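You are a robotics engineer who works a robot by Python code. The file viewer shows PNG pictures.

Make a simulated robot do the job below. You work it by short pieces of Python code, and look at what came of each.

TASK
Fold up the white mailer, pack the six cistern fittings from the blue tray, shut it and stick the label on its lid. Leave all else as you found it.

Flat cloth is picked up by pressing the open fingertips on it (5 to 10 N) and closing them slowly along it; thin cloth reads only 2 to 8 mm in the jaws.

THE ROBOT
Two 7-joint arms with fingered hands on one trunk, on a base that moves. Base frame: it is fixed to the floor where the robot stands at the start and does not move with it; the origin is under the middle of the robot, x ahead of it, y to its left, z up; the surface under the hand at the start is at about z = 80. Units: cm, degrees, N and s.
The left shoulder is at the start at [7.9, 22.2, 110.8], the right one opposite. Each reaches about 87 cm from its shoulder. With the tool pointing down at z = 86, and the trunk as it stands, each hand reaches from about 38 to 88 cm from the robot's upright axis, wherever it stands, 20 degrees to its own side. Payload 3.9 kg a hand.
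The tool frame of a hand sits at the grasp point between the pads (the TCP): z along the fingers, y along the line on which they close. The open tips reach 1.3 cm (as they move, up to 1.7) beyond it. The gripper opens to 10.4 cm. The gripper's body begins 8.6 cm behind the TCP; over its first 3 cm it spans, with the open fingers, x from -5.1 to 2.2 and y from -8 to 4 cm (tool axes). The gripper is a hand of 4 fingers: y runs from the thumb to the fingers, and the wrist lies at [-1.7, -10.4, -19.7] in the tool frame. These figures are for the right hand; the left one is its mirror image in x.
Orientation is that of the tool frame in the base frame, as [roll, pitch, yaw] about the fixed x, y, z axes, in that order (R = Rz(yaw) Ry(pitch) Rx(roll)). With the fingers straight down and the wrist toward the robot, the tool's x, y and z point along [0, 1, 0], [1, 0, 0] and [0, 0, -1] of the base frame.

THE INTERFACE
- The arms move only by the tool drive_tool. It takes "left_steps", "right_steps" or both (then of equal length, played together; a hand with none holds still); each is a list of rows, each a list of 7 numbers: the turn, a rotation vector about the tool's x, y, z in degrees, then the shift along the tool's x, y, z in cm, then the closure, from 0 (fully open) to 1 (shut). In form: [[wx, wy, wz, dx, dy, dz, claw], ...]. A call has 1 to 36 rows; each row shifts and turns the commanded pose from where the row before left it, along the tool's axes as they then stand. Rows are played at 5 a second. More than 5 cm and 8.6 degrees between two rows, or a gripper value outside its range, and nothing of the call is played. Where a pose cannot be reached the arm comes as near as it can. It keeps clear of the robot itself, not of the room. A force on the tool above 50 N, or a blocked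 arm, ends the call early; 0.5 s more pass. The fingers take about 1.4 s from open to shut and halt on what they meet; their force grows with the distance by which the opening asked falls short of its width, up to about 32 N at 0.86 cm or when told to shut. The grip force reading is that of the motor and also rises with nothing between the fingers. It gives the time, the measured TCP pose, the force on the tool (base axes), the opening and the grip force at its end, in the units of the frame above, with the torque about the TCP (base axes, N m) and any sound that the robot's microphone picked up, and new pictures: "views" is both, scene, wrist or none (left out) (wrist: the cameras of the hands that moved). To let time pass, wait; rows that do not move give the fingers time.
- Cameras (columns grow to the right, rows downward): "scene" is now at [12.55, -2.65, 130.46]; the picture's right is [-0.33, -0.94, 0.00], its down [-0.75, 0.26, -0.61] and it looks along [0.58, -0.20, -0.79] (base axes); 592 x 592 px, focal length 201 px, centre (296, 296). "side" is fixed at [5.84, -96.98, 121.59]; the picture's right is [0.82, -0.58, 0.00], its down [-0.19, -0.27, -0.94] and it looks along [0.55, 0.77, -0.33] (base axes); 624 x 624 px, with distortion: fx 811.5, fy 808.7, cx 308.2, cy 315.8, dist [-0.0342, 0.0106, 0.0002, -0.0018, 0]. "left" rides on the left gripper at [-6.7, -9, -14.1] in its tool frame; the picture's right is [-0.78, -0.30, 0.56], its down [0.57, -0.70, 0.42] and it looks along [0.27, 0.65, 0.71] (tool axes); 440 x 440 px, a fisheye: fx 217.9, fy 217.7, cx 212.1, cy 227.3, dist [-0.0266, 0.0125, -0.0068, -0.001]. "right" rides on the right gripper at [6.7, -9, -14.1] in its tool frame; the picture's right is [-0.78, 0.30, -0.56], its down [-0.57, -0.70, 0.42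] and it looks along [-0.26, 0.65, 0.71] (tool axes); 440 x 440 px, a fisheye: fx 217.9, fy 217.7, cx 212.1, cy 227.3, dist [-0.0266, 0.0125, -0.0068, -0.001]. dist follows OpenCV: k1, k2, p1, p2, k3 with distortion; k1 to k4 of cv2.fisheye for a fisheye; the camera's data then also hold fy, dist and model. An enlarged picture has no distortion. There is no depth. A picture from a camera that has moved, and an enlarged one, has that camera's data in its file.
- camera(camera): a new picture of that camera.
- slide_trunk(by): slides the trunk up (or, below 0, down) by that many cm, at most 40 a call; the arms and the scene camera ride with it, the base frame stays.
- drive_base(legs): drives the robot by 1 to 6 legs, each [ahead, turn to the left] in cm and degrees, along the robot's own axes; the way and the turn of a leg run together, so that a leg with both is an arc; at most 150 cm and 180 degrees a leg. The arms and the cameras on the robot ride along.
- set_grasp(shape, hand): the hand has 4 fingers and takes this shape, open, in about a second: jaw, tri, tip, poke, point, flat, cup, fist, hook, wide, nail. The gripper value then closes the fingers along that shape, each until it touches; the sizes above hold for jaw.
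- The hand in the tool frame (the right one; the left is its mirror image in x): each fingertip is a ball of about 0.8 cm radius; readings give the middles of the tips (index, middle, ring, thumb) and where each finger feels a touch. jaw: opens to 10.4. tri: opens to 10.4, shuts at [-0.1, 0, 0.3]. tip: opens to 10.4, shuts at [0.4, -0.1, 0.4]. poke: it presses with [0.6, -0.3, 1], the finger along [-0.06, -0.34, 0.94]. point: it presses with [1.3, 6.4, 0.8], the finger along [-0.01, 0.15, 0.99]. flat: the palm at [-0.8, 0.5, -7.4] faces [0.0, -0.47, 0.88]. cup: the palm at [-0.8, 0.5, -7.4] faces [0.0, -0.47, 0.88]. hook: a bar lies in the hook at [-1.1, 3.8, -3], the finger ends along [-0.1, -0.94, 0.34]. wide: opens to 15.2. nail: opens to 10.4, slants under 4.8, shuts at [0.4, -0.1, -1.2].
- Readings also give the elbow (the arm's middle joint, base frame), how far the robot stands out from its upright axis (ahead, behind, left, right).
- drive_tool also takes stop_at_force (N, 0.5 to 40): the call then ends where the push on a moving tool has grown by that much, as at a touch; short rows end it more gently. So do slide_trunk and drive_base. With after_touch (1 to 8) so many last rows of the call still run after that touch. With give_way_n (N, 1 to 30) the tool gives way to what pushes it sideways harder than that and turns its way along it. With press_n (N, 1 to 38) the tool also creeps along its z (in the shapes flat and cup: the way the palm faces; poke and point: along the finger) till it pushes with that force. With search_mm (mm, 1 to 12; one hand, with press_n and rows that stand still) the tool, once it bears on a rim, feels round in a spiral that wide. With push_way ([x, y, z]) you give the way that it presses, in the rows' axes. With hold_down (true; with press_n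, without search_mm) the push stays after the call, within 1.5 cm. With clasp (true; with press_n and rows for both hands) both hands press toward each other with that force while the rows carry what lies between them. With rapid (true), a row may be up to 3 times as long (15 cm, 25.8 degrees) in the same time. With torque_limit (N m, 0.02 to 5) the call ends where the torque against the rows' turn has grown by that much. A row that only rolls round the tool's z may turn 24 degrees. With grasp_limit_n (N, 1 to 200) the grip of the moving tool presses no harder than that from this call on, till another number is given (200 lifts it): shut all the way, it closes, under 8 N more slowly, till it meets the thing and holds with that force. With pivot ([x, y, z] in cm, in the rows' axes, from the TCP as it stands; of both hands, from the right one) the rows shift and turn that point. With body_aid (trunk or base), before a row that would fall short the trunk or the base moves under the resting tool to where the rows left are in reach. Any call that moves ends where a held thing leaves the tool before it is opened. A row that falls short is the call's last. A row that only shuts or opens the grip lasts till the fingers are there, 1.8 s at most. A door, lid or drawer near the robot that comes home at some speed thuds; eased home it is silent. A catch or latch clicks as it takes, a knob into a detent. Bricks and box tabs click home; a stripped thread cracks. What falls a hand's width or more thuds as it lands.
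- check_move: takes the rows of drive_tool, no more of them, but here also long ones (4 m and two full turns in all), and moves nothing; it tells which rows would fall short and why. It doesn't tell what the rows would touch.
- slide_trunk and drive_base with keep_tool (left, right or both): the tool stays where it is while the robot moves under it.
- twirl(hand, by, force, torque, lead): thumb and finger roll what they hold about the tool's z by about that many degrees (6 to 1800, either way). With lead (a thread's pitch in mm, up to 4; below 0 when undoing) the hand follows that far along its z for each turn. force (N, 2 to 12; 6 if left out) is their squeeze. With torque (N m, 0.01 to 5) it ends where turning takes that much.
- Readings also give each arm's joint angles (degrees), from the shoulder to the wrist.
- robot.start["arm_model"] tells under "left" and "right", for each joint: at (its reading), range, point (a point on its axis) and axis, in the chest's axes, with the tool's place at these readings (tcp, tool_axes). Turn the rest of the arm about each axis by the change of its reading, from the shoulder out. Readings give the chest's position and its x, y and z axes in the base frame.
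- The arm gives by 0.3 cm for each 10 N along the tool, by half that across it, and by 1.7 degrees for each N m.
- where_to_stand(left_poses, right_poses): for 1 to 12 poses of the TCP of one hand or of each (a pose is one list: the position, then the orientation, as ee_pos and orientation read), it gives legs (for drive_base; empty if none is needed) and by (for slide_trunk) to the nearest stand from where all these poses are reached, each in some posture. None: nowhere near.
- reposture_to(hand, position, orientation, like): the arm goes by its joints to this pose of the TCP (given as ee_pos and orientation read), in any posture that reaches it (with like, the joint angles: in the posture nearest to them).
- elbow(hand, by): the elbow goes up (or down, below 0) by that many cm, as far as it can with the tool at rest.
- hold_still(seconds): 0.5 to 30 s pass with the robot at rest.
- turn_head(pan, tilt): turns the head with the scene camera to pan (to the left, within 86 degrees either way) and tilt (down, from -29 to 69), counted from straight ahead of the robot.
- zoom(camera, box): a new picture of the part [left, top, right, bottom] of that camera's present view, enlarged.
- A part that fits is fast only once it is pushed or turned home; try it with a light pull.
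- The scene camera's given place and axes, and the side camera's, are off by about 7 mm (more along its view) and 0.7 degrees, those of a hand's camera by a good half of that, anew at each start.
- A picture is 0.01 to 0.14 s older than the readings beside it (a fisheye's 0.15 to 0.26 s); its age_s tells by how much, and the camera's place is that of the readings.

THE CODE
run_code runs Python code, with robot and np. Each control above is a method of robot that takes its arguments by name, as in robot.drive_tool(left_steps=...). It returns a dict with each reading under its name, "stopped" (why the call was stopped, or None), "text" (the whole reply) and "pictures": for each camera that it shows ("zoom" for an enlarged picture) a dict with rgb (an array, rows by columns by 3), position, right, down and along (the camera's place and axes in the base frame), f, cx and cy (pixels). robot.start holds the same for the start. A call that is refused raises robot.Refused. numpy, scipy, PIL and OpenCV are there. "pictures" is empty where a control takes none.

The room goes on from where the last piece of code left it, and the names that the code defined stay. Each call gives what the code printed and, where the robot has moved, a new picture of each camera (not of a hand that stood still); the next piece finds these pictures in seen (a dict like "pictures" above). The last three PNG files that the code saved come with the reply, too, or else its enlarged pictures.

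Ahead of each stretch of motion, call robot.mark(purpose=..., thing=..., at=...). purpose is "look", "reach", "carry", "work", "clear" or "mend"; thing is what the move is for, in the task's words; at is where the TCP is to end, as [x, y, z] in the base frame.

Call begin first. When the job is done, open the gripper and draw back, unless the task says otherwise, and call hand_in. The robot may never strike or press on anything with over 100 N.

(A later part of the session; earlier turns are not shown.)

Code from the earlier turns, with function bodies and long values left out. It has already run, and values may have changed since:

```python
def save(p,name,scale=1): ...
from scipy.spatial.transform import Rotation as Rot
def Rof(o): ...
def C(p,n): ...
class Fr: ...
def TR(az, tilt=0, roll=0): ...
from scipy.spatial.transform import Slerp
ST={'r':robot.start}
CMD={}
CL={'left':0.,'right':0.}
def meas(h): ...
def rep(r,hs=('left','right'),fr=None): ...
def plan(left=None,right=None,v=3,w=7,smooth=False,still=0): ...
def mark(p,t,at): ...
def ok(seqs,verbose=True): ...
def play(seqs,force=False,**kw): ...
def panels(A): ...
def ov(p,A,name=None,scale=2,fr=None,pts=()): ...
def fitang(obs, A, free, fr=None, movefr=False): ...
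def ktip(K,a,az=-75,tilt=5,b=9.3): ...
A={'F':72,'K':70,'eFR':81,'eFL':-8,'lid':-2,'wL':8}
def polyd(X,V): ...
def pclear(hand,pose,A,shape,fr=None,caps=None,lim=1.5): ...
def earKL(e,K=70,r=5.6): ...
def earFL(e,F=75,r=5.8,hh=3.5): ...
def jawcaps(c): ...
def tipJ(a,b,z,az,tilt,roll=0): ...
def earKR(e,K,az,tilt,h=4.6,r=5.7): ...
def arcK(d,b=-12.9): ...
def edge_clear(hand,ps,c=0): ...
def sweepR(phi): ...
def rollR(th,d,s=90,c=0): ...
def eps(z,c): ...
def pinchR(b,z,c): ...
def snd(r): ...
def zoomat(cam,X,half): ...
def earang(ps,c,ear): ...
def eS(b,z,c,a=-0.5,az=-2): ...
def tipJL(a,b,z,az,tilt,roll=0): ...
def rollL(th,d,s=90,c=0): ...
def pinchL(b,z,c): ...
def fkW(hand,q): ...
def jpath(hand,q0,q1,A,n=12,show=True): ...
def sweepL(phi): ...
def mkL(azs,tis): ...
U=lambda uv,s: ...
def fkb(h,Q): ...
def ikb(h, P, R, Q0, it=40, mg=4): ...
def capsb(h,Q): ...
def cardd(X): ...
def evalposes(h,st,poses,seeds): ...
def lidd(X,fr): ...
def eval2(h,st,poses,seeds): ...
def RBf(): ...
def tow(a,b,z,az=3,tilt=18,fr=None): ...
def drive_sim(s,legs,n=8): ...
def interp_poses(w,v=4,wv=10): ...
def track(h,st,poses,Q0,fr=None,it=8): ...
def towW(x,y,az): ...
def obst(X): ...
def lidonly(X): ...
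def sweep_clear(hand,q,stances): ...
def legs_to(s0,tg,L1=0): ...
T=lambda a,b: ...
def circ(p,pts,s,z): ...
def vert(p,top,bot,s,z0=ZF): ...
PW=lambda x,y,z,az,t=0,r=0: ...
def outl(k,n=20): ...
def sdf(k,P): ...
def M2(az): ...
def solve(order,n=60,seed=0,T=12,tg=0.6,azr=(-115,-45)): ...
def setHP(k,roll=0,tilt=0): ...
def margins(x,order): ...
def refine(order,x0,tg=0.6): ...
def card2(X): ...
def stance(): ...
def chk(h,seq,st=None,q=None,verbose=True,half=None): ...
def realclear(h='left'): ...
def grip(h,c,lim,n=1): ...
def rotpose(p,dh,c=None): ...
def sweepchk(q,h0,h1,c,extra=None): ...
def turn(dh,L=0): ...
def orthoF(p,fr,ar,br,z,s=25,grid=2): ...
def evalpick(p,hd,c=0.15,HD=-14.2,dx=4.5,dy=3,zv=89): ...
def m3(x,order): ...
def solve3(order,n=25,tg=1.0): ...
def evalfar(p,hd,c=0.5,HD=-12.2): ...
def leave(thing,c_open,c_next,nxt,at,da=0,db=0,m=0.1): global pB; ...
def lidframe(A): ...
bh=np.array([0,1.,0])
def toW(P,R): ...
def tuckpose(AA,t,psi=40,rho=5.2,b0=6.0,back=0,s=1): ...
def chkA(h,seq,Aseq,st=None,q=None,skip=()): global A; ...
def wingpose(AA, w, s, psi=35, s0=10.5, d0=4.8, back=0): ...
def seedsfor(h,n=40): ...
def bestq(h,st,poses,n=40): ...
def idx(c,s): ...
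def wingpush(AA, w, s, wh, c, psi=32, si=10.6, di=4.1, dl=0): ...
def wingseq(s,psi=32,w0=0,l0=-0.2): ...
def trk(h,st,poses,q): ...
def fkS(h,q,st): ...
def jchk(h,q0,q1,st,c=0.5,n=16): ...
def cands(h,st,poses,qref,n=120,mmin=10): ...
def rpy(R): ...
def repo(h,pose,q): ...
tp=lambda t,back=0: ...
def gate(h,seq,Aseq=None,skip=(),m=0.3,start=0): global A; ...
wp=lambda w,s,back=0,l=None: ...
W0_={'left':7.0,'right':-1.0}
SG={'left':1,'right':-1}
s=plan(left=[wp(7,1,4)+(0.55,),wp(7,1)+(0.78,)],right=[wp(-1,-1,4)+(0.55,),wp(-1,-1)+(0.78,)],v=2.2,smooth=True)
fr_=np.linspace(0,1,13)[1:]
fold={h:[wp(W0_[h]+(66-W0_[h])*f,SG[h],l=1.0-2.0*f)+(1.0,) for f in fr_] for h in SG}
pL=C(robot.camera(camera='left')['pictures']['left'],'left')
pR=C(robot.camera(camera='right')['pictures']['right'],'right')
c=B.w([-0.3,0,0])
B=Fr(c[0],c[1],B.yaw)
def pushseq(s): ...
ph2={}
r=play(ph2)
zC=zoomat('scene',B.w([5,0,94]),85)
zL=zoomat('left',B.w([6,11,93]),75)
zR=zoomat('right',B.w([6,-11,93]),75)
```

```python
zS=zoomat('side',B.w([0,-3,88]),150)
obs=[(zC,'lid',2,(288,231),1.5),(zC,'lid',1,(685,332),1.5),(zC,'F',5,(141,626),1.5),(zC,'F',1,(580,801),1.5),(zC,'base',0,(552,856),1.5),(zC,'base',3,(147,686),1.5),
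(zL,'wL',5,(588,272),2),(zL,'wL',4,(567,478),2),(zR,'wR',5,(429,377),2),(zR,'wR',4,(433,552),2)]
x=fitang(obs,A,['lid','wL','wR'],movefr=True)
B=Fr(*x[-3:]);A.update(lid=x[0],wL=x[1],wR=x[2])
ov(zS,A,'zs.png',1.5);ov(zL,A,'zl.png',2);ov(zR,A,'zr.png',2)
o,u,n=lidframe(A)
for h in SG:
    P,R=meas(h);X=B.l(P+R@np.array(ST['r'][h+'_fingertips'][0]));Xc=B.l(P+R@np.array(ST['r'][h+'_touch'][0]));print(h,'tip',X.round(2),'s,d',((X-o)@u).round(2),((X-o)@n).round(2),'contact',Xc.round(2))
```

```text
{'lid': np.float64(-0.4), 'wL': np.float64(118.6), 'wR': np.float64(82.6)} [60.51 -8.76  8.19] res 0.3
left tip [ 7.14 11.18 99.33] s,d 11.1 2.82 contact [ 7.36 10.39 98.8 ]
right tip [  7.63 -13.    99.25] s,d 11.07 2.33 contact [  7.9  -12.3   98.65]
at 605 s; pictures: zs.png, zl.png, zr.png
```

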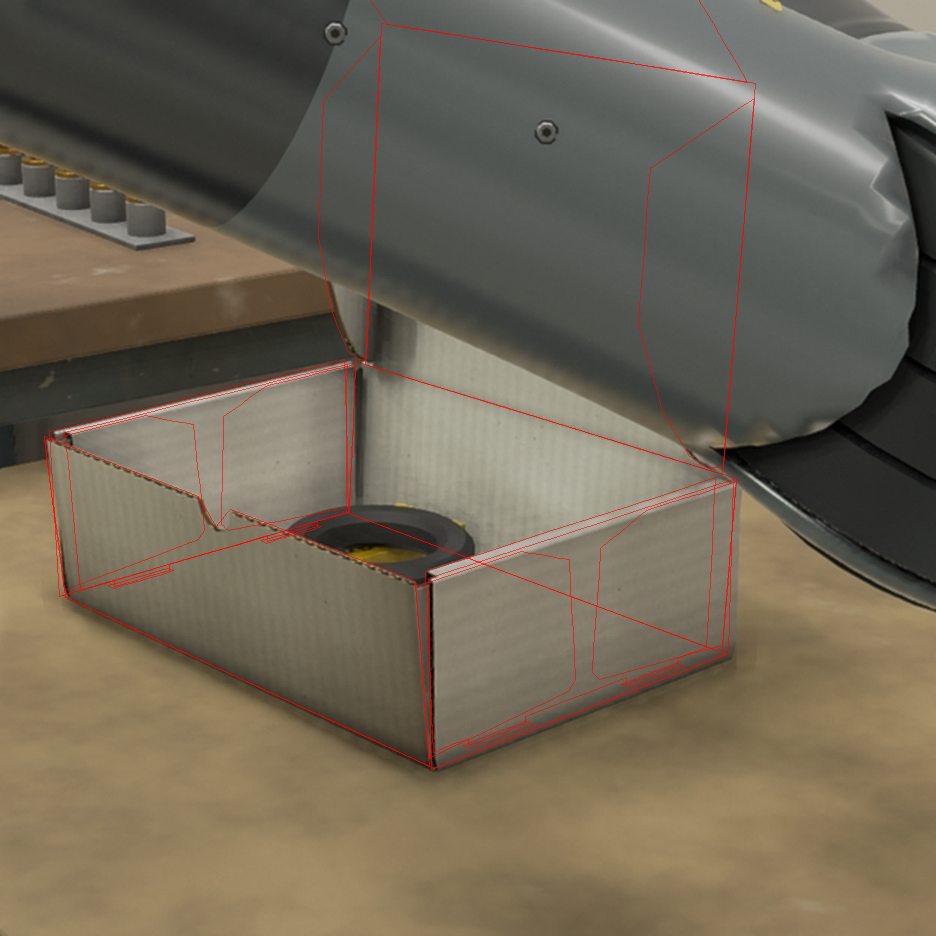

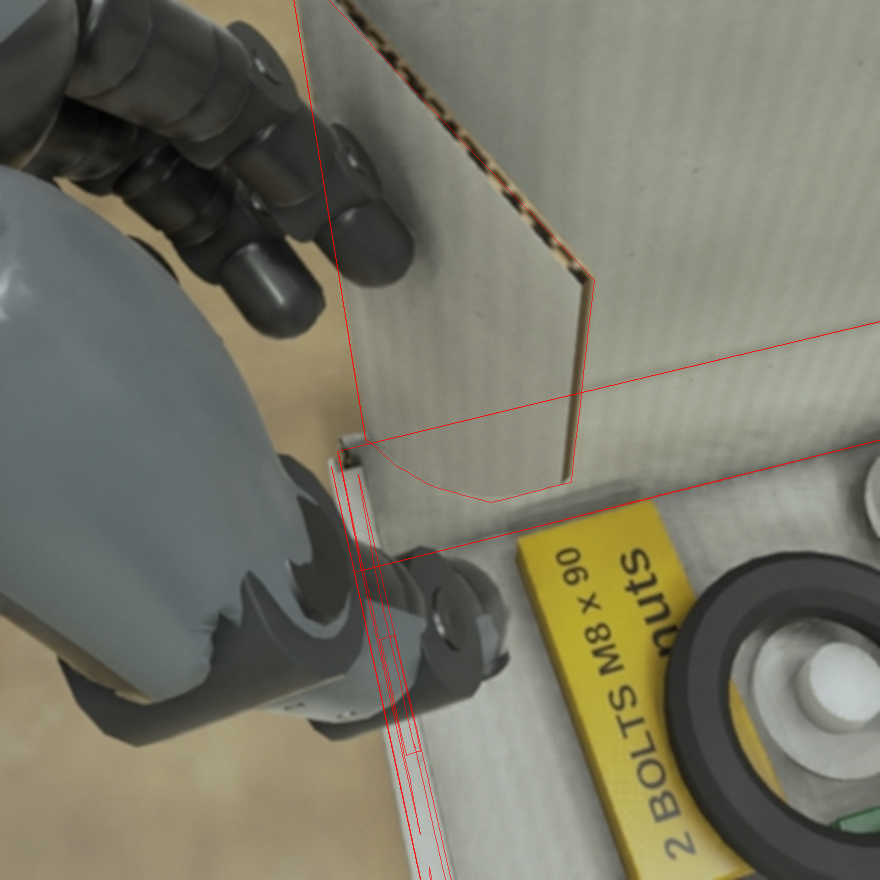

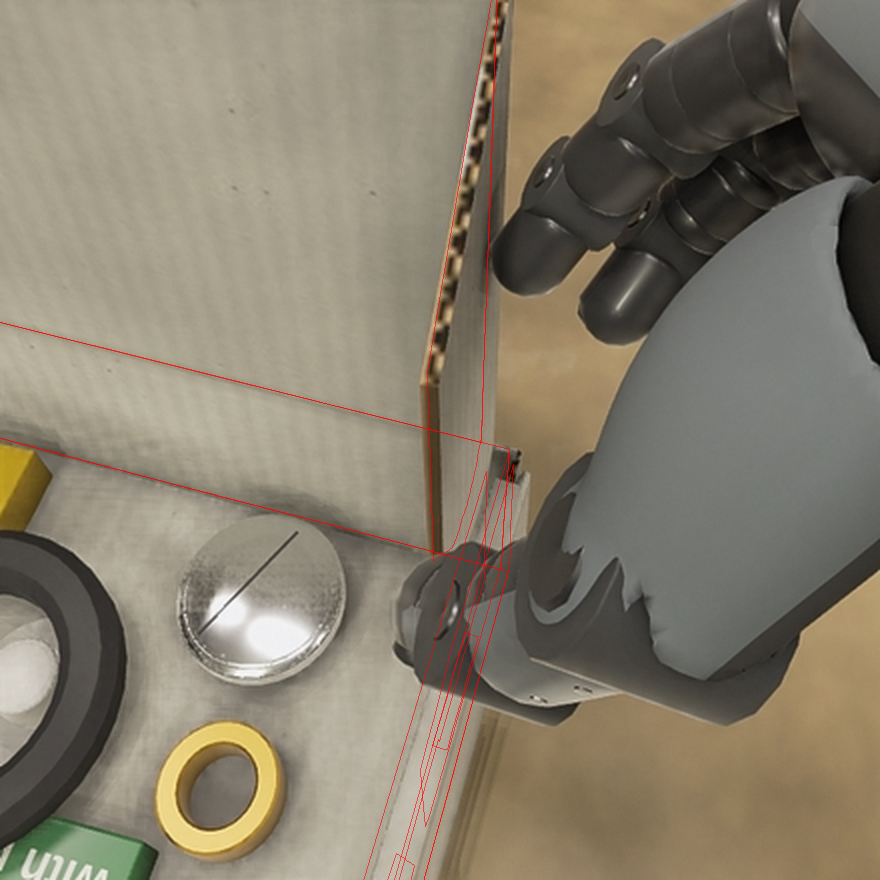

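```python
def wpush(AA,w,s,di,si=10.9,dl=0,wh=4,c=0.5): return wingpush(AA,w,s,wh,c,32,si=si,di=di,dl=dl)
WP={'right':[(74,2.6),(62,3.0),(50,3.7),(40,4.7),(42,5.4),(52,5.3),(64,5.1),(76,4.9),(88,4.7),(95,4.6),(100,4.5)],
    'left':[(104,3.2),(88,3.5),(70,3.9),(57,4.4),(58,4.9),(65,4.8),(73,4.65),(82,4.5),(91,4.35),(96,4.25),(100,4.2)]}
seq={h:[wpush(A,w,SG[h],d) for w,d in WP[h]] for h in SG}
for h in SG: gate(h,seq[h],skip=('wL','wR'));print('  first step',np.linalg.norm(seq[h][0][0]-CMD[h][0]).round(2))
mark('mend','white mailer (even out both wings)',seq['right'][-1][0])
r=play(seq);snd(r);print(r['left_force'],r['right_force'])
A.update(wL=99,wR=99)
zC=zoomat('scene',B.w([5,0,94]),85);ov(zC,A,'zc.png',1.5)
zL=zoomat('left',B.w([6,11,93]),75);ov(zL,A,'zl.png',2)
zR=zoomat('right',B.w([6,-11,93]),75);ov(zR,A,'zr.png',2);
```

```text
left gate err 0.0 q [ 22.  87. -30. 125.  73. -40.  65.] {'lid': (1.3, 'hand', 3, 0)}
  first step 1.17
right gate err 0.0 q [ 40.  52. -47. 124.  41. -66.  87.] {'lid': (1.6, 'hand', 0, 0)}
  first step 0.54
t 607.9 stopped: None
  left B [ 2.07 12.8  99.39] ori [-174.9, 31.6, 104.8] F(B) [ 0.44  0.95 -0.5 ] w 5.21 gf 0.2 q [ 23  88 -31 125  74 -40  65]
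  right B [  1.91 -12.78  99.5 ] ori [-175.0, -31.6, 91.3] F(B) [ 0.97 -2.36  0.  ] w 5.2 gf 0.0 q [ 40  52 -47 125  40 -66  88]
  * left_touch [[-1.38, 3.5, 1.16], None, None, None]
  * right_touch [[1.36, 3.49, 1.35], None, None, None]
  * left joints allow a turn about the tool's z of [210.0, -130.0]
  * right joints allow a turn about the tool's z of [100.0, -50.0]
    left off by [-0.16  0.06  0.06] 0.2 deg
    right off by [-0.03 -0.09  0.15] 0.3 deg
[0.3, 1.0, -0.5] [1.3, -2.2, 0.0]
at 608 s; pictures: scene, right, left, side, zc.png, zl.png, zr.png
```

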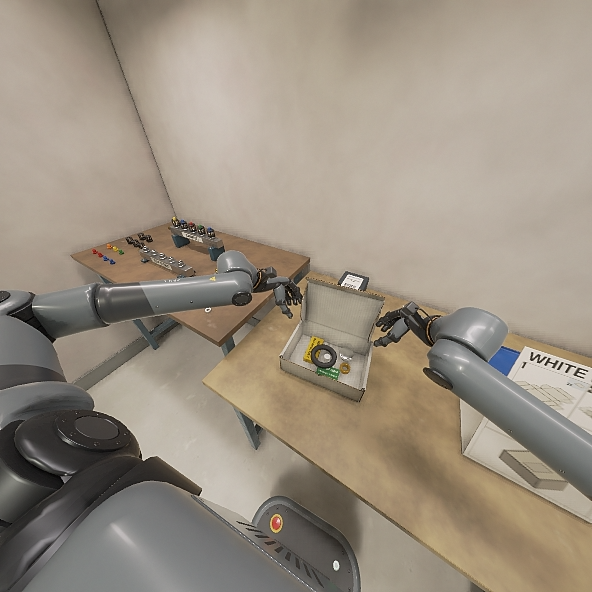

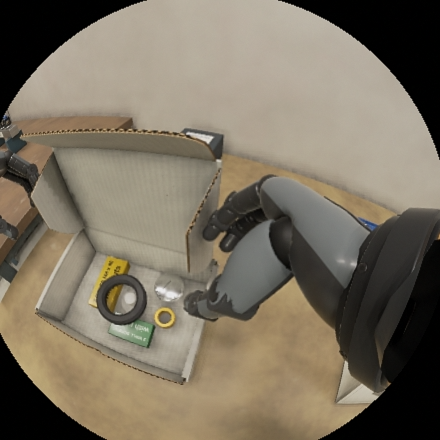

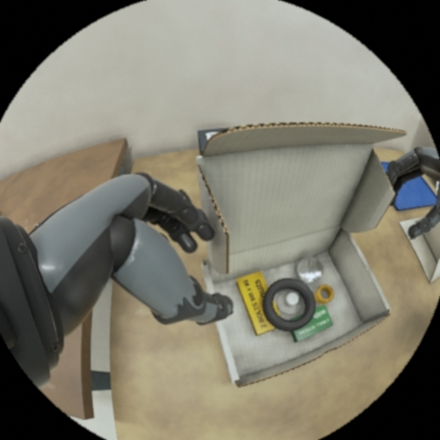

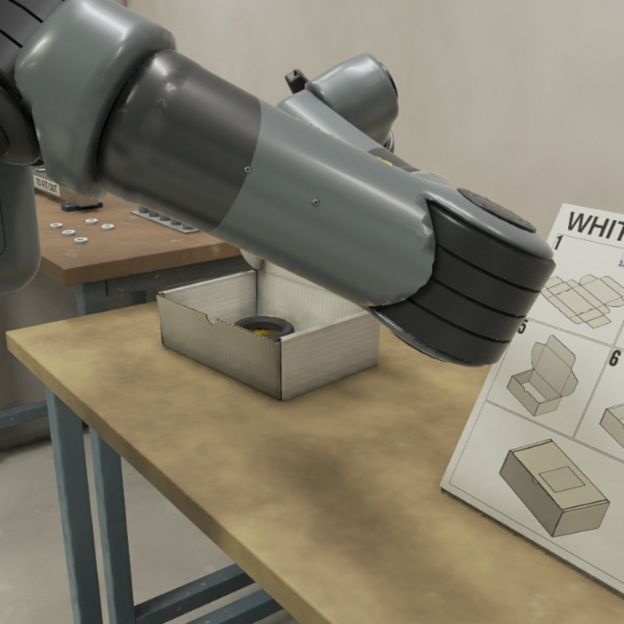

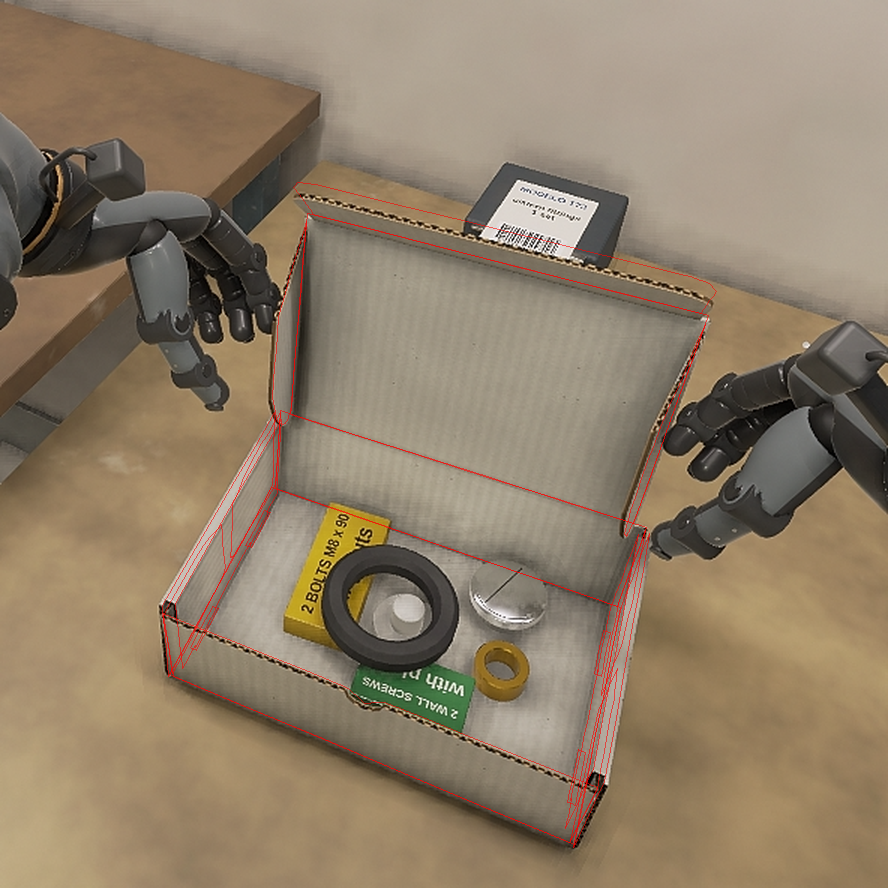

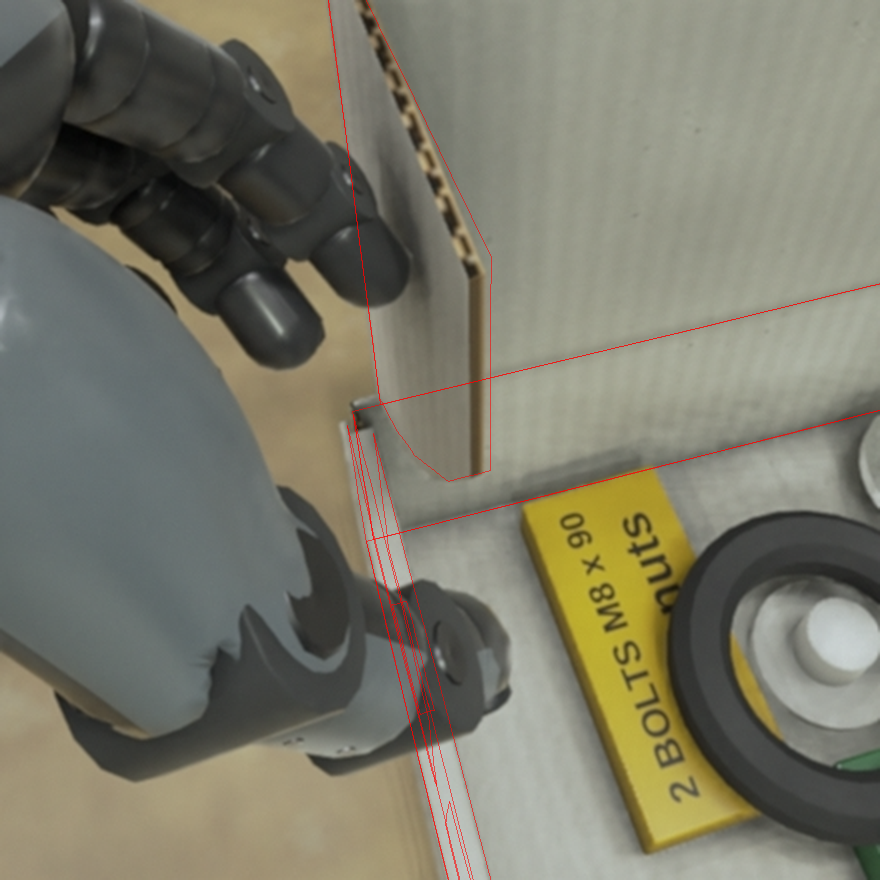

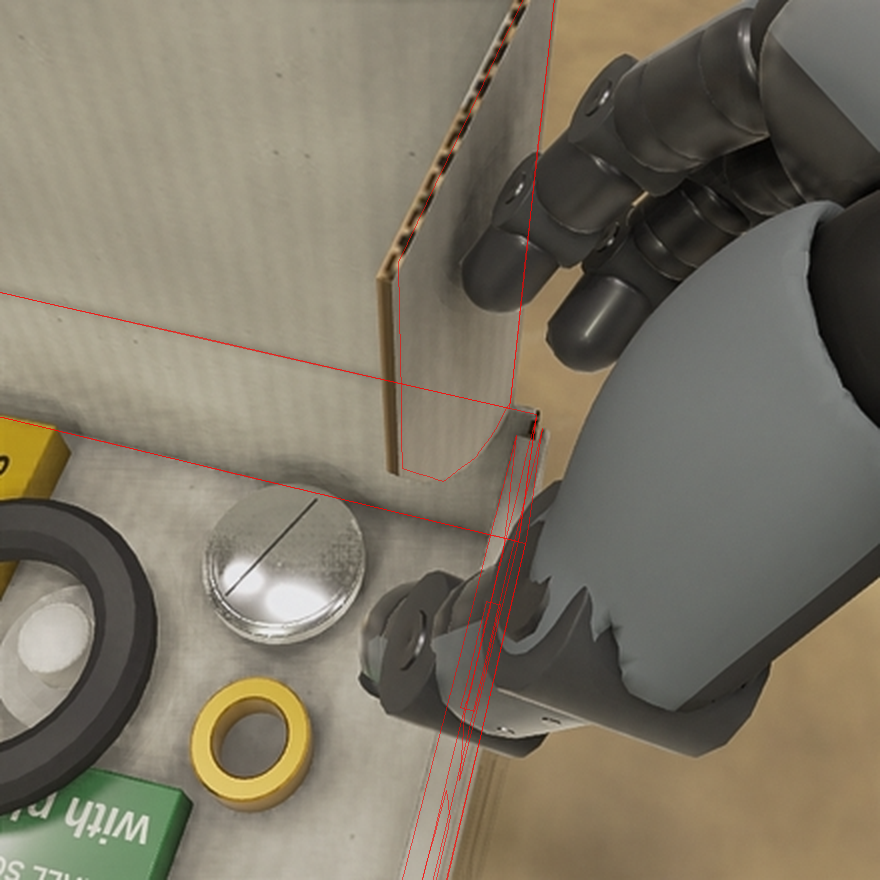

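```python
A['tuck']=47
ls=np.linspace(0,52,12)[1:]
AS=[{**A,'lid':l,'wL':102,'wR':102} for l in ls]
seq={h:[wpush(a,100+3*min(1,l/15),SG[h],4.2 if h=='left' else 4.45,si=10.9-0.7*min(1,l/30),dl=0.12*l) for a,l in zip(AS,ls)] for h in SG}
for h in SG: gate(h,seq[h],AS,skip=('wL','wR'));print('  first step',np.linalg.norm(seq[h][0][0]-CMD[h][0]).round(2))
mark('work','white mailer (lower the lid, wings inside)',seq['right'][-1][0])
r=play(seq,stop_at_force=8);snd(r);print(r['left_force'],r['right_force'])
A.update(lid=50,wL=101,wR=101)
zC=zoomat('scene',B.w([0,0,92]),85);ov(zC,A,'zc.png',1.5)
zL=zoomat('left',B.w([2,11,91]),90);ov(zL,A,'zl.png',2)
zR=zoomat('right',B.w([2,-11,91]),90);ov(zR,A,'zr.png',2);
```

```text
left gate err 0.0 q [ -7.  88. -25. 132.  35. -24.  84.] {'F': (2.1, 'hand', 18, 10), 'lid': (0.8, 'hand', 3, 10), 'sL': (1.5, 'hand', 30, 10), 'inL': (1.8, 'hand', 30, 10)}
  first step 1.1
right gate err 0.0 q [ 22.  53. -55. 131.  12. -57.  94.] {'F': (1.9, 'hand', 18, 10), 'lid': (1.0, 'hand', 3, 9), 'sR': (1.3, 'hand', 30, 10), 'inR': (1.6, 'hand', 30, 10)}
  first step 1.07
t 612.7 stopped: None
  left B [-5.07 12.62 91.6 ] ori [177.8, 32.2, 100.7] F(B) [ 1.02  0.06 -0.3 ] w 5.22 gf 0.1 q [ -8  88 -25 132  36 -24  82]
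  right B [ -5.04 -12.6   91.43] ori [177.7, -32.1, 95.3] F(B) [0.89 0.58 0.2 ] w 5.18 gf 0.1 q [ 22  53 -55 131  12 -57  94]
  * left joints allow a turn about the tool's z of [20.0, -120.0]
  * right joints allow a turn about the tool's z of [90.0, -360.0]
    left off by [-0.24  0.1   0.15] 0.4 deg
    right off by [-0.05 -0.14  0.16] 0.2 deg
[1.0, 0.2, -0.3] [0.8, 0.7, 0.2]
at 613 s; pictures: scene, right, left, side, zc.png, zl.png, zr.png
```

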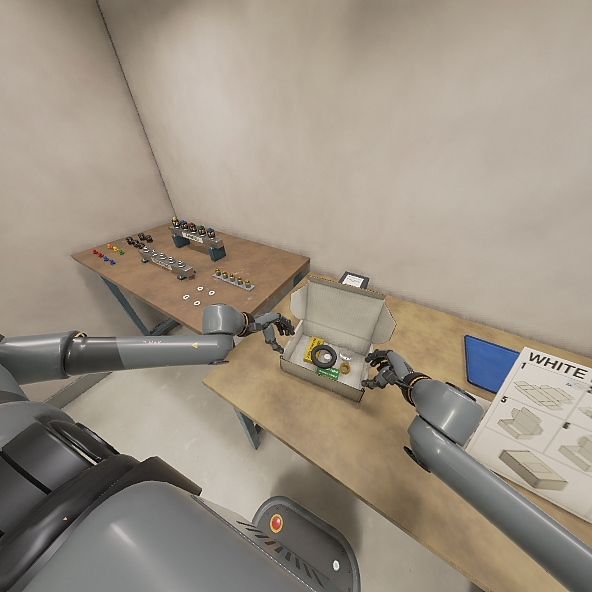

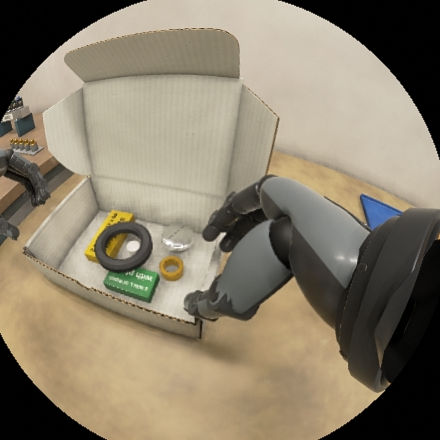

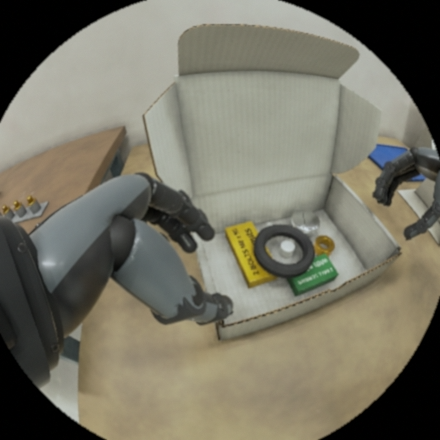

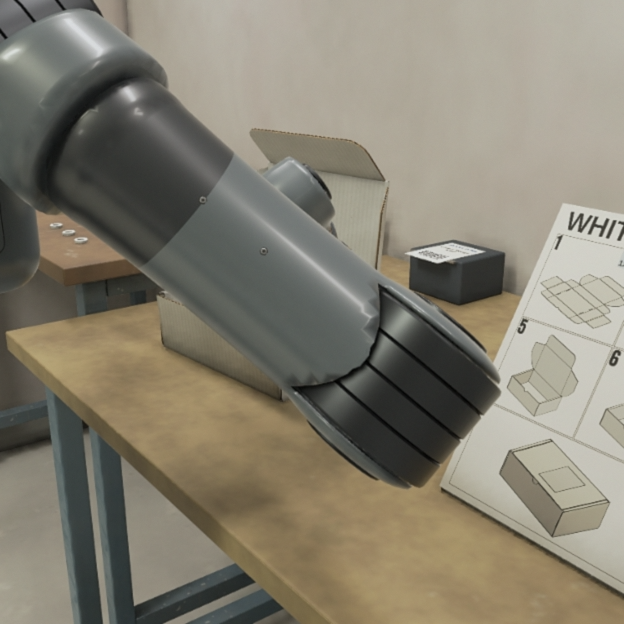

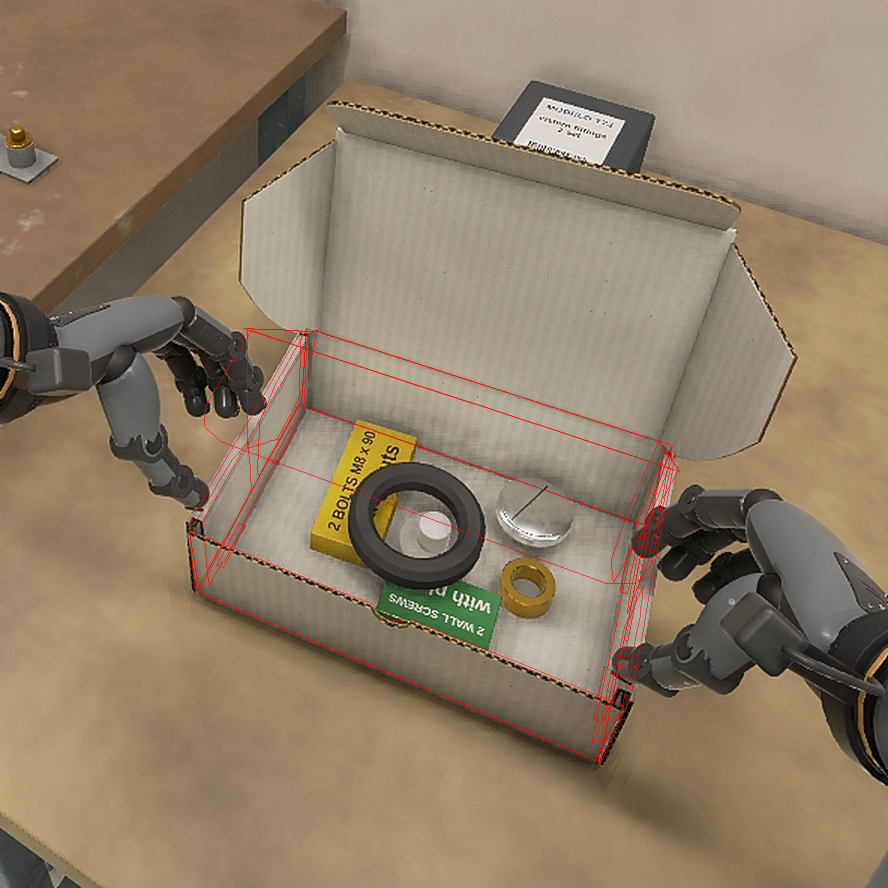

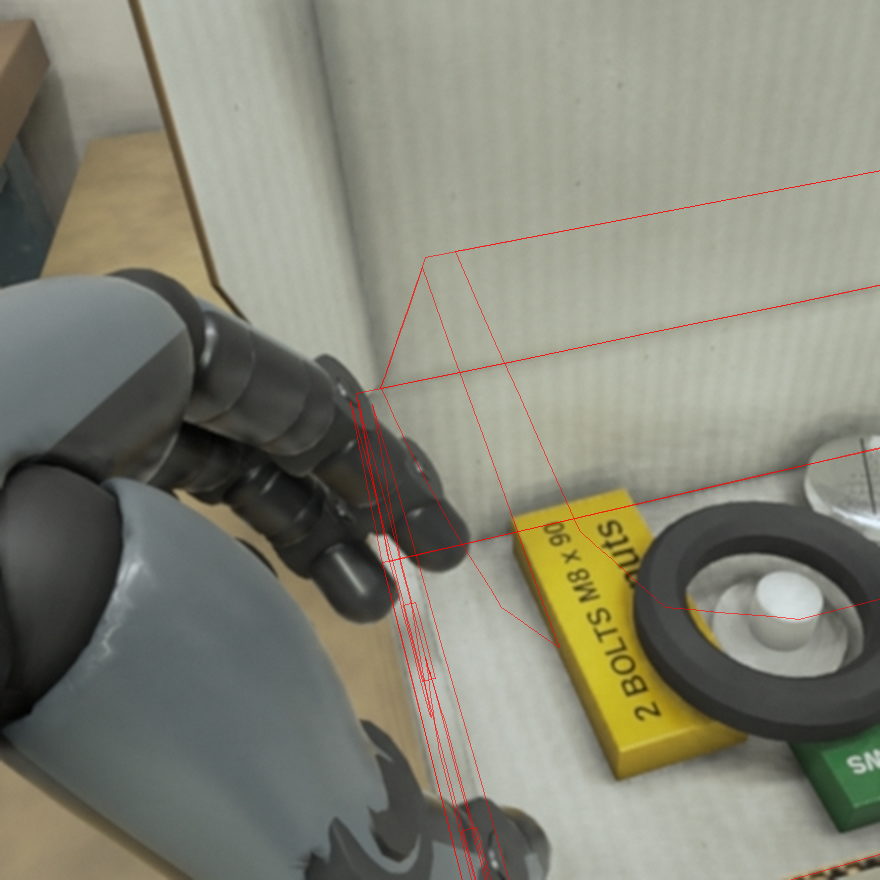

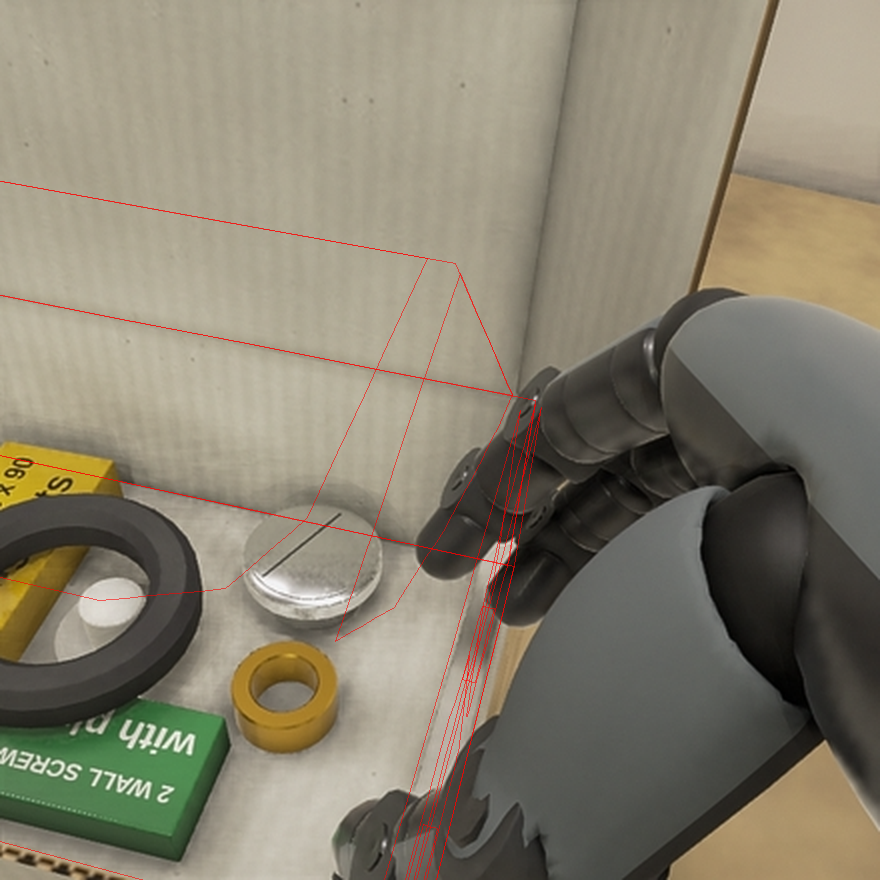

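```python
A.update(lid=1,wL=58,wR=55,tuck=47)
obs=[(zC,'lid',2,(337,131),1.5),(zC,'lid',1,(735,233),1.5),(zC,'F',5,(189,531),1.5),(zC,'F',1,(628,707),1.5),(zC,'base',0,(601,762),1.5),(zC,'base',3,(195,592),1.5),
(zC,'wL',5,(243,200),1.5),(zC,'wL',4,(240,280),1.5),(zC,'wR',5,(796,354),1.5),(zC,'wR',4,(760,441),1.5)]
pL=C(robot.camera(camera='left')['pictures']['left'],'left');pR=C(robot.camera(camera='right')['pictures']['right'],'right')
obs+=[(pL,'wL',5,(144,116),1),(pL,'lid',2,(177,76),1),(pL,'lid',1,(341,84),1),(pR,'wR',5,(278,117),1),(pR,'lid',1,(241,80),1),(pR,'lid',2,(85,83),1)]
x=fitang(obs,A,['lid','wL','wR'],movefr=True)
B=Fr(*x[-3:]);A.update(lid=x[0],wL=x[1],wR=x[2])
ov(pL,A,'ovl.png',2);ov(pR,A,'ovr.png',2)
zR=zoomat('right',B.w([8,-12,89]),36);save(zR,'zr.png',1.8)
```

```text
{'lid': np.float64(-1.9), 'wL': np.float64(57.7), 'wR': np.float64(53.7)} [60.49 -8.85  7.92] res 0.87
at 613 s; pictures: ovl.png, ovr.png, zr.png
```

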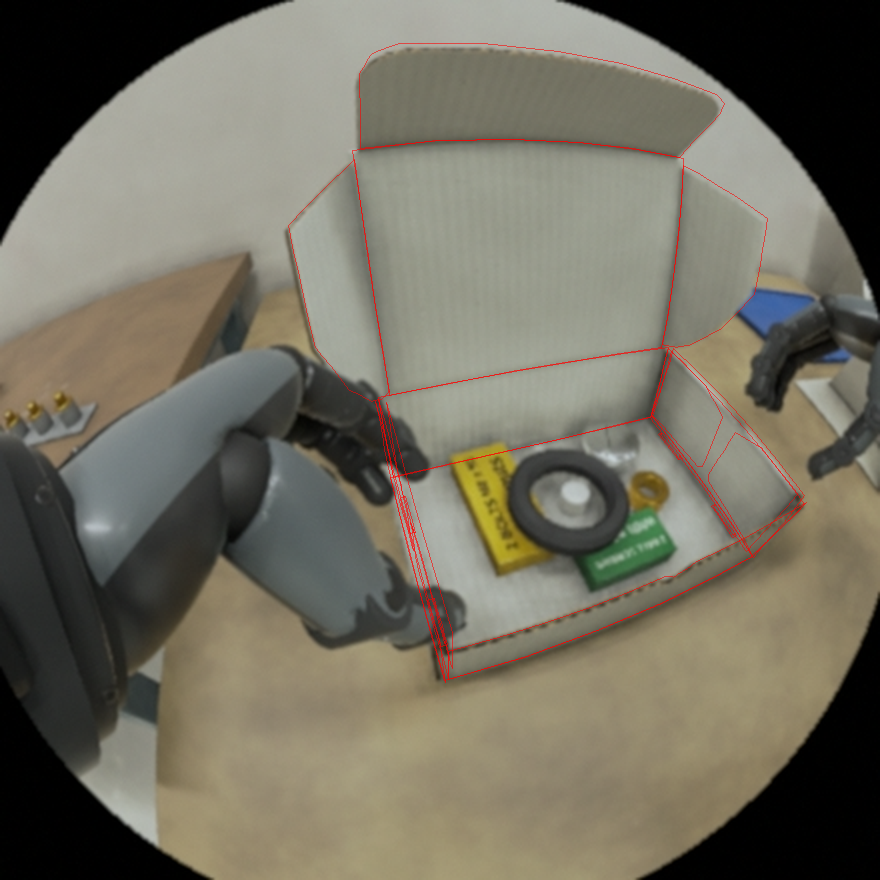

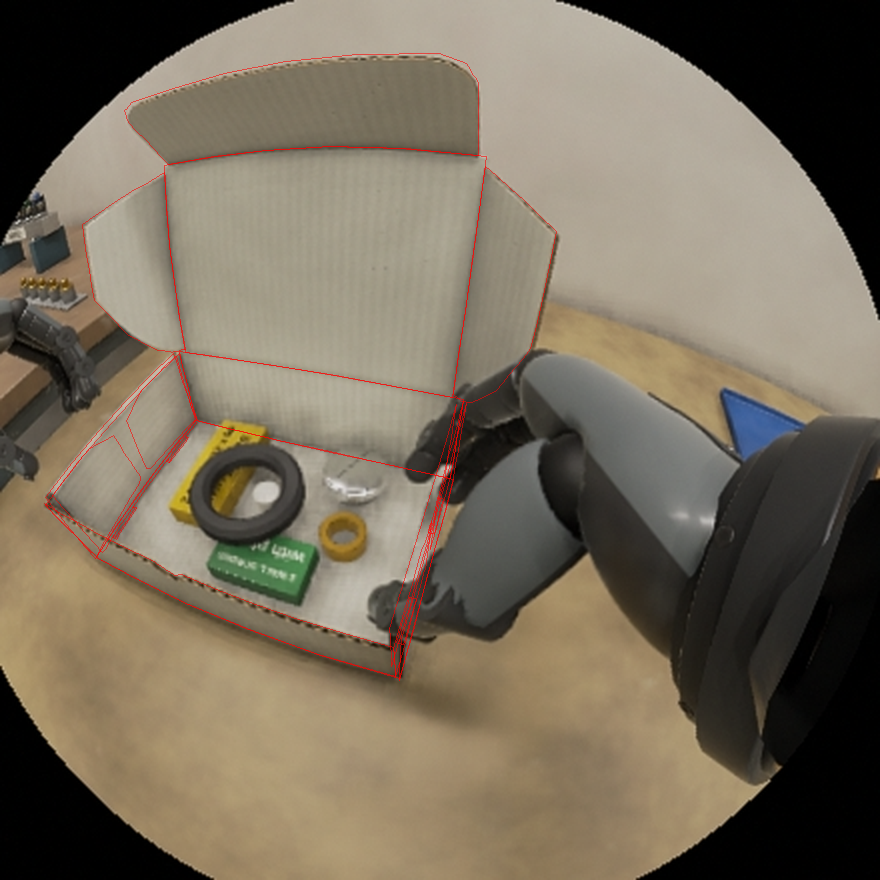

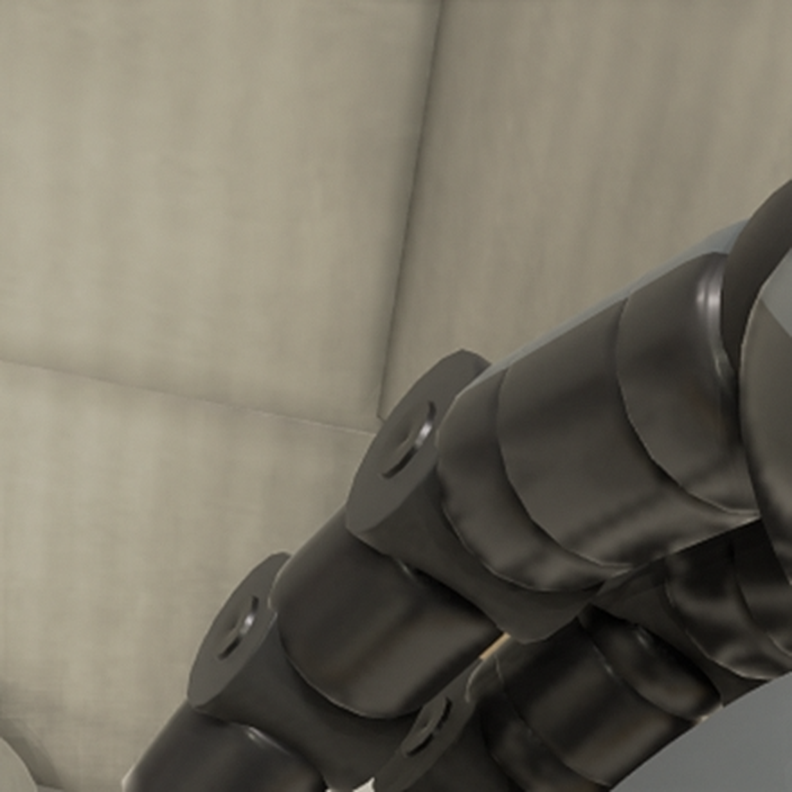

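```python
def thb(c): return np.array([0,-(5.95-5.1*c),0.27])
def cornerR(s,az=30,roll=38,tilt=0,dl=0):
    R=TR(-s*az,tilt,-s*roll);return Rot.from_euler('y',-dl,degrees=True).as_matrix()@R   # box frame; dl: turned forward with the lid
def corner(AA,w,s,d,c,st_=11.8,dl=0,back=0,**kw):
    o,u,n=lidframe(AA);cw,sn=np.cos(np.radians(w)),np.sin(np.radians(w));e=s*bh*cw+n*sn;m=-n*cw+s*bh*sn
    R=cornerR(s,dl=dl,**kw);X=o+s*11.75*bh+st_*u+d*e+0.95*m
    return toW(X-R@thb(c)-back*R[:,2],R)+(c,)
def lidco(AA,p,s):
    o,u,n=lidframe(AA);X=B.l(p[0]+p[1]@idx(p[2],s));return np.array([(X-o)@u,(X-o)@n,X[1]]).round(2)
for s_ in (1,-1):
    p=corner(A,101,s_,4.3,0.51,dl=A['lid']-4.5,tilt=5);print(lidco(A,p,s_))
def cornerseq(s,lend=54,c=0.51,tilt=5):
    out=[];AS=[];l0=A['lid'];w0=A['wL' if s>0 else 'wR'];dE=4.15 if s>0 else 4.35
    def add(p,w,l): out.append(p);AS.append({**A,'wL':w,'wR':w,'lid':l})
    for w,d in ((w0-12,5.2),(w0,5.0),(w0+12,4.8),(w0+24,4.55),(90,4.3),(97,4.25),(102,dE)): add(corner(A,w,s,d,c,dl=l0-4.5,tilt=tilt),max(w,w0),l0)
    for l in np.linspace(l0,lend,12)[1:]: add(corner({**A,'lid':l},102,s,dE+0.1,c,dl=l0-4.5+0.7*(l-l0),tilt=tilt),102,l)
    return out,AS
CS={h:cornerseq(SG[h]) for h in SG}
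for h in SG: print([tuple(lidco(a,p,SG[h])) for p,a in zip(*CS[h])][::2])
app={}
for h in SG:
    s_=SG[h];p0=CS[h][0][0];P,R=CMD[h];Rm=Slerp([0,1],Rot.from_matrix([R,p0[1]]))([.3,.75]).as_matrix()
    app[h]=[(B.w([-4,s_*18,96]),Rm[0],0.5),(B.w([5,s_*20,102.5]),Rm[1],0.5),(p0[0]+B.R@[0.8,s_*1.5,1.5],p0[1],0.5),p0]
sA=plan(left=app['left'],right=app['right'],v=3,smooth=True)
for h in SG:
    try: gate(h,sA[h],m=0.3)
    except AssertionError: print('!!')
    q=chk(h,sA[h],verbose=False)[0];chkA(h,*CS[h],q=q)
```

```text
[12.88 -0.88  7.86]
[12.88 -0.88 -7.86]
[(np.float64(12.88), np.float64(-2.23), np.float64(12.06)), (np.float64(12.88), np.float64(-1.11), np.float64(10.3)), (np.float64(12.88), np.float64(-0.98), np.float64(8.69)), (np.float64(12.88), np.float64(-1.03), np.float64(7.81)), (np.float64(12.6), np.float64(-0.98), np.float64(7.79)), (np.float64(12.32), np.float64(-1.01), np.float64(7.79)), (np.float64(12.03), np.float64(-1.03), np.float64(7.79)), (np.float64(11.74), np.float64(-1.04), np.float64(7.79)), (np.float64(11.46), np.float64(-1.03), np.float64(7.79))]
[(np.float64(12.88), np.float64(-2.54), np.float64(-12.26)), (np.float64(12.88), np.float64(-1.3), np.float64(-10.59)), (np.float64(12.88), np.float64(-0.98), np.float64(-8.69)), (np.float64(12.88), np.float64(-0.83), np.float64(-7.77)), (np.float64(12.6), np.float64(-0.78), np.float64(-7.75)), (np.float64(12.32), np.float64(-0.82), np.float64(-7.75)), (np.float64(12.03), np.float64(-0.84), np.float64(-7.75)), (np.float64(11.74), np.float64(-0.84), np.float64(-7.75)), (np.float64(11.46), np.float64(-0.83), np.float64(-7.75))]
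left gate err 0.0 q [ 49.  62. -35.  74. 118. -69.  -6.] {'lid': (1.1, 'hand', 0, 9), 'wL': (1.0, 'hand', 18, 9)}
left err 0.0 mg 26 q [  1.  74. -14. 118. 122. -25. -39.] {'lid': (-0.2, 'hand', 0, {'lid': -2, 'tuck': 47, 'wL': 82}), 'tuck': (1.8, 'hand', 3, {'lid': -2, 'tuck': 47, 'wL': 82}), 'wL': (-0.1, 'hand', 18, {'lid': -2, 'tuck': 47, 'wL': 58})}
right gate err 0.0 q [ 58.  50. -49.  86. 104. -52.  17.] {'card': (5.7, 'arm', 23, 7), 'lid': (1.4, 'hand', 0, 9), 'wR': (0.8, 'hand', 0, 4)}
right err 0.0 mg 23 q [ 22.  53. -50. 121.  27. -19.  41.] {'card': (6.5, 'arm', 23, {'lid': -2, 'tuck': 47, 'wL': 54}), 'lid': (-0.4, 'hand', 0, {'lid': 3, 'tuck': 47, 'wL': 102}), 'tuck': (1.7, 'hand', 3, {'lid': -2, 'tuck': 47, 'wL': 102}), 'wR': (-0.1, 'hand', 18, {'lid': -2, 'tuck': 47, 'wL': 54})}
at 613 s; pictures: none, as the robot has not moved
```

```python
CS={h:cornerseq(SG[h],c=0.485) for h in SG}
for h in SG:
    s_=SG[h];p0=CS[h][0][0];P,R=CMD[h];Rm=Slerp([0,1],Rot.from_matrix([R,p0[1]]))([.3,.75]).as_matrix()
    app[h]=[(B.w([-4,s_*19,96.5]),Rm[0],0.5),(B.w([5,s_*20.5,103]),Rm[1],0.49),(p0[0]+B.R@[0.6,s_*1.6,1.5],p0[1],0.485),p0]
sA=plan(left=app['left'],right=app['right'],v=3,smooth=True)
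for h in SG: gate(h,sA[h],m=0.5)
seq={h:sA[h]+CS[h][0][1:7] for h in SG}
mark('mend','white mailer (push the wings in again, with a finger behind the lid)',seq['right'][-1][0])
r=play(seq);snd(r);print(r['left_force'],r['right_force'])
A.update(wL=101,wR=101)
zC=zoomat('scene',B.w([5,0,94]),85);ov(zC,A,'zc.png',1.5)
zL=zoomat('left',B.w([6,11,93]),75);ov(zL,A,'zl.png',2)
zR=zoomat('right',B.w([6,-11,93]),75);ov(zR,A,'zr.png',2);
```

```text
left gate err 0.0 q [ 49.  61. -35.  73. 117. -70.  -6.] {'lid': (1.3, 'hand', 0, 9), 'wL': (1.0, 'hand', 18, 9)}
right gate err 0.0 q [ 58.  50. -49.  86. 104. -52.  17.] {'card': (5.8, 'arm', 23, 7), 'lid': (1.6, 'hand', 0, 9), 'wR': (0.9, 'hand', 18, 9)}
t 616.6 stopped: None
  left B [  9.15  10.19 100.44] ori [-179.0, 41.4, 68.6] F(B) [-1.    1.55  1.1 ] w 5.32 gf 0.1 q [ 49  64 -40  83 119 -62   0]
  right B [  9.05 -10.27 100.45] ori [-179.5, -41.3, 127.5] F(B) [ 0.7  -2.22  0.4 ] w 5.39 gf 0.1 q [ 57  48 -50  92  97 -50  26]
  * left_touch [None, None, None, [-0.47, -3.19, 0.64]]
  * right_touch [None, None, None, [0.36, -3.12, 0.67]]
  * left joints allow a turn about the tool's z of [60.0, -140.0]
  * right joints allow a turn about the tool's z of [130.0, -70.0]
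    left off by [-0.06 -0.05  0.04] 0.3 deg
    right off by [ 0.04 -0.08  0.03] 0.2 deg
[-1.2, 1.4, 1.1] [1.0, -2.1, 0.4]
at 617 s; pictures: scene, right, left, side, zc.png, zl.png, zr.png
```

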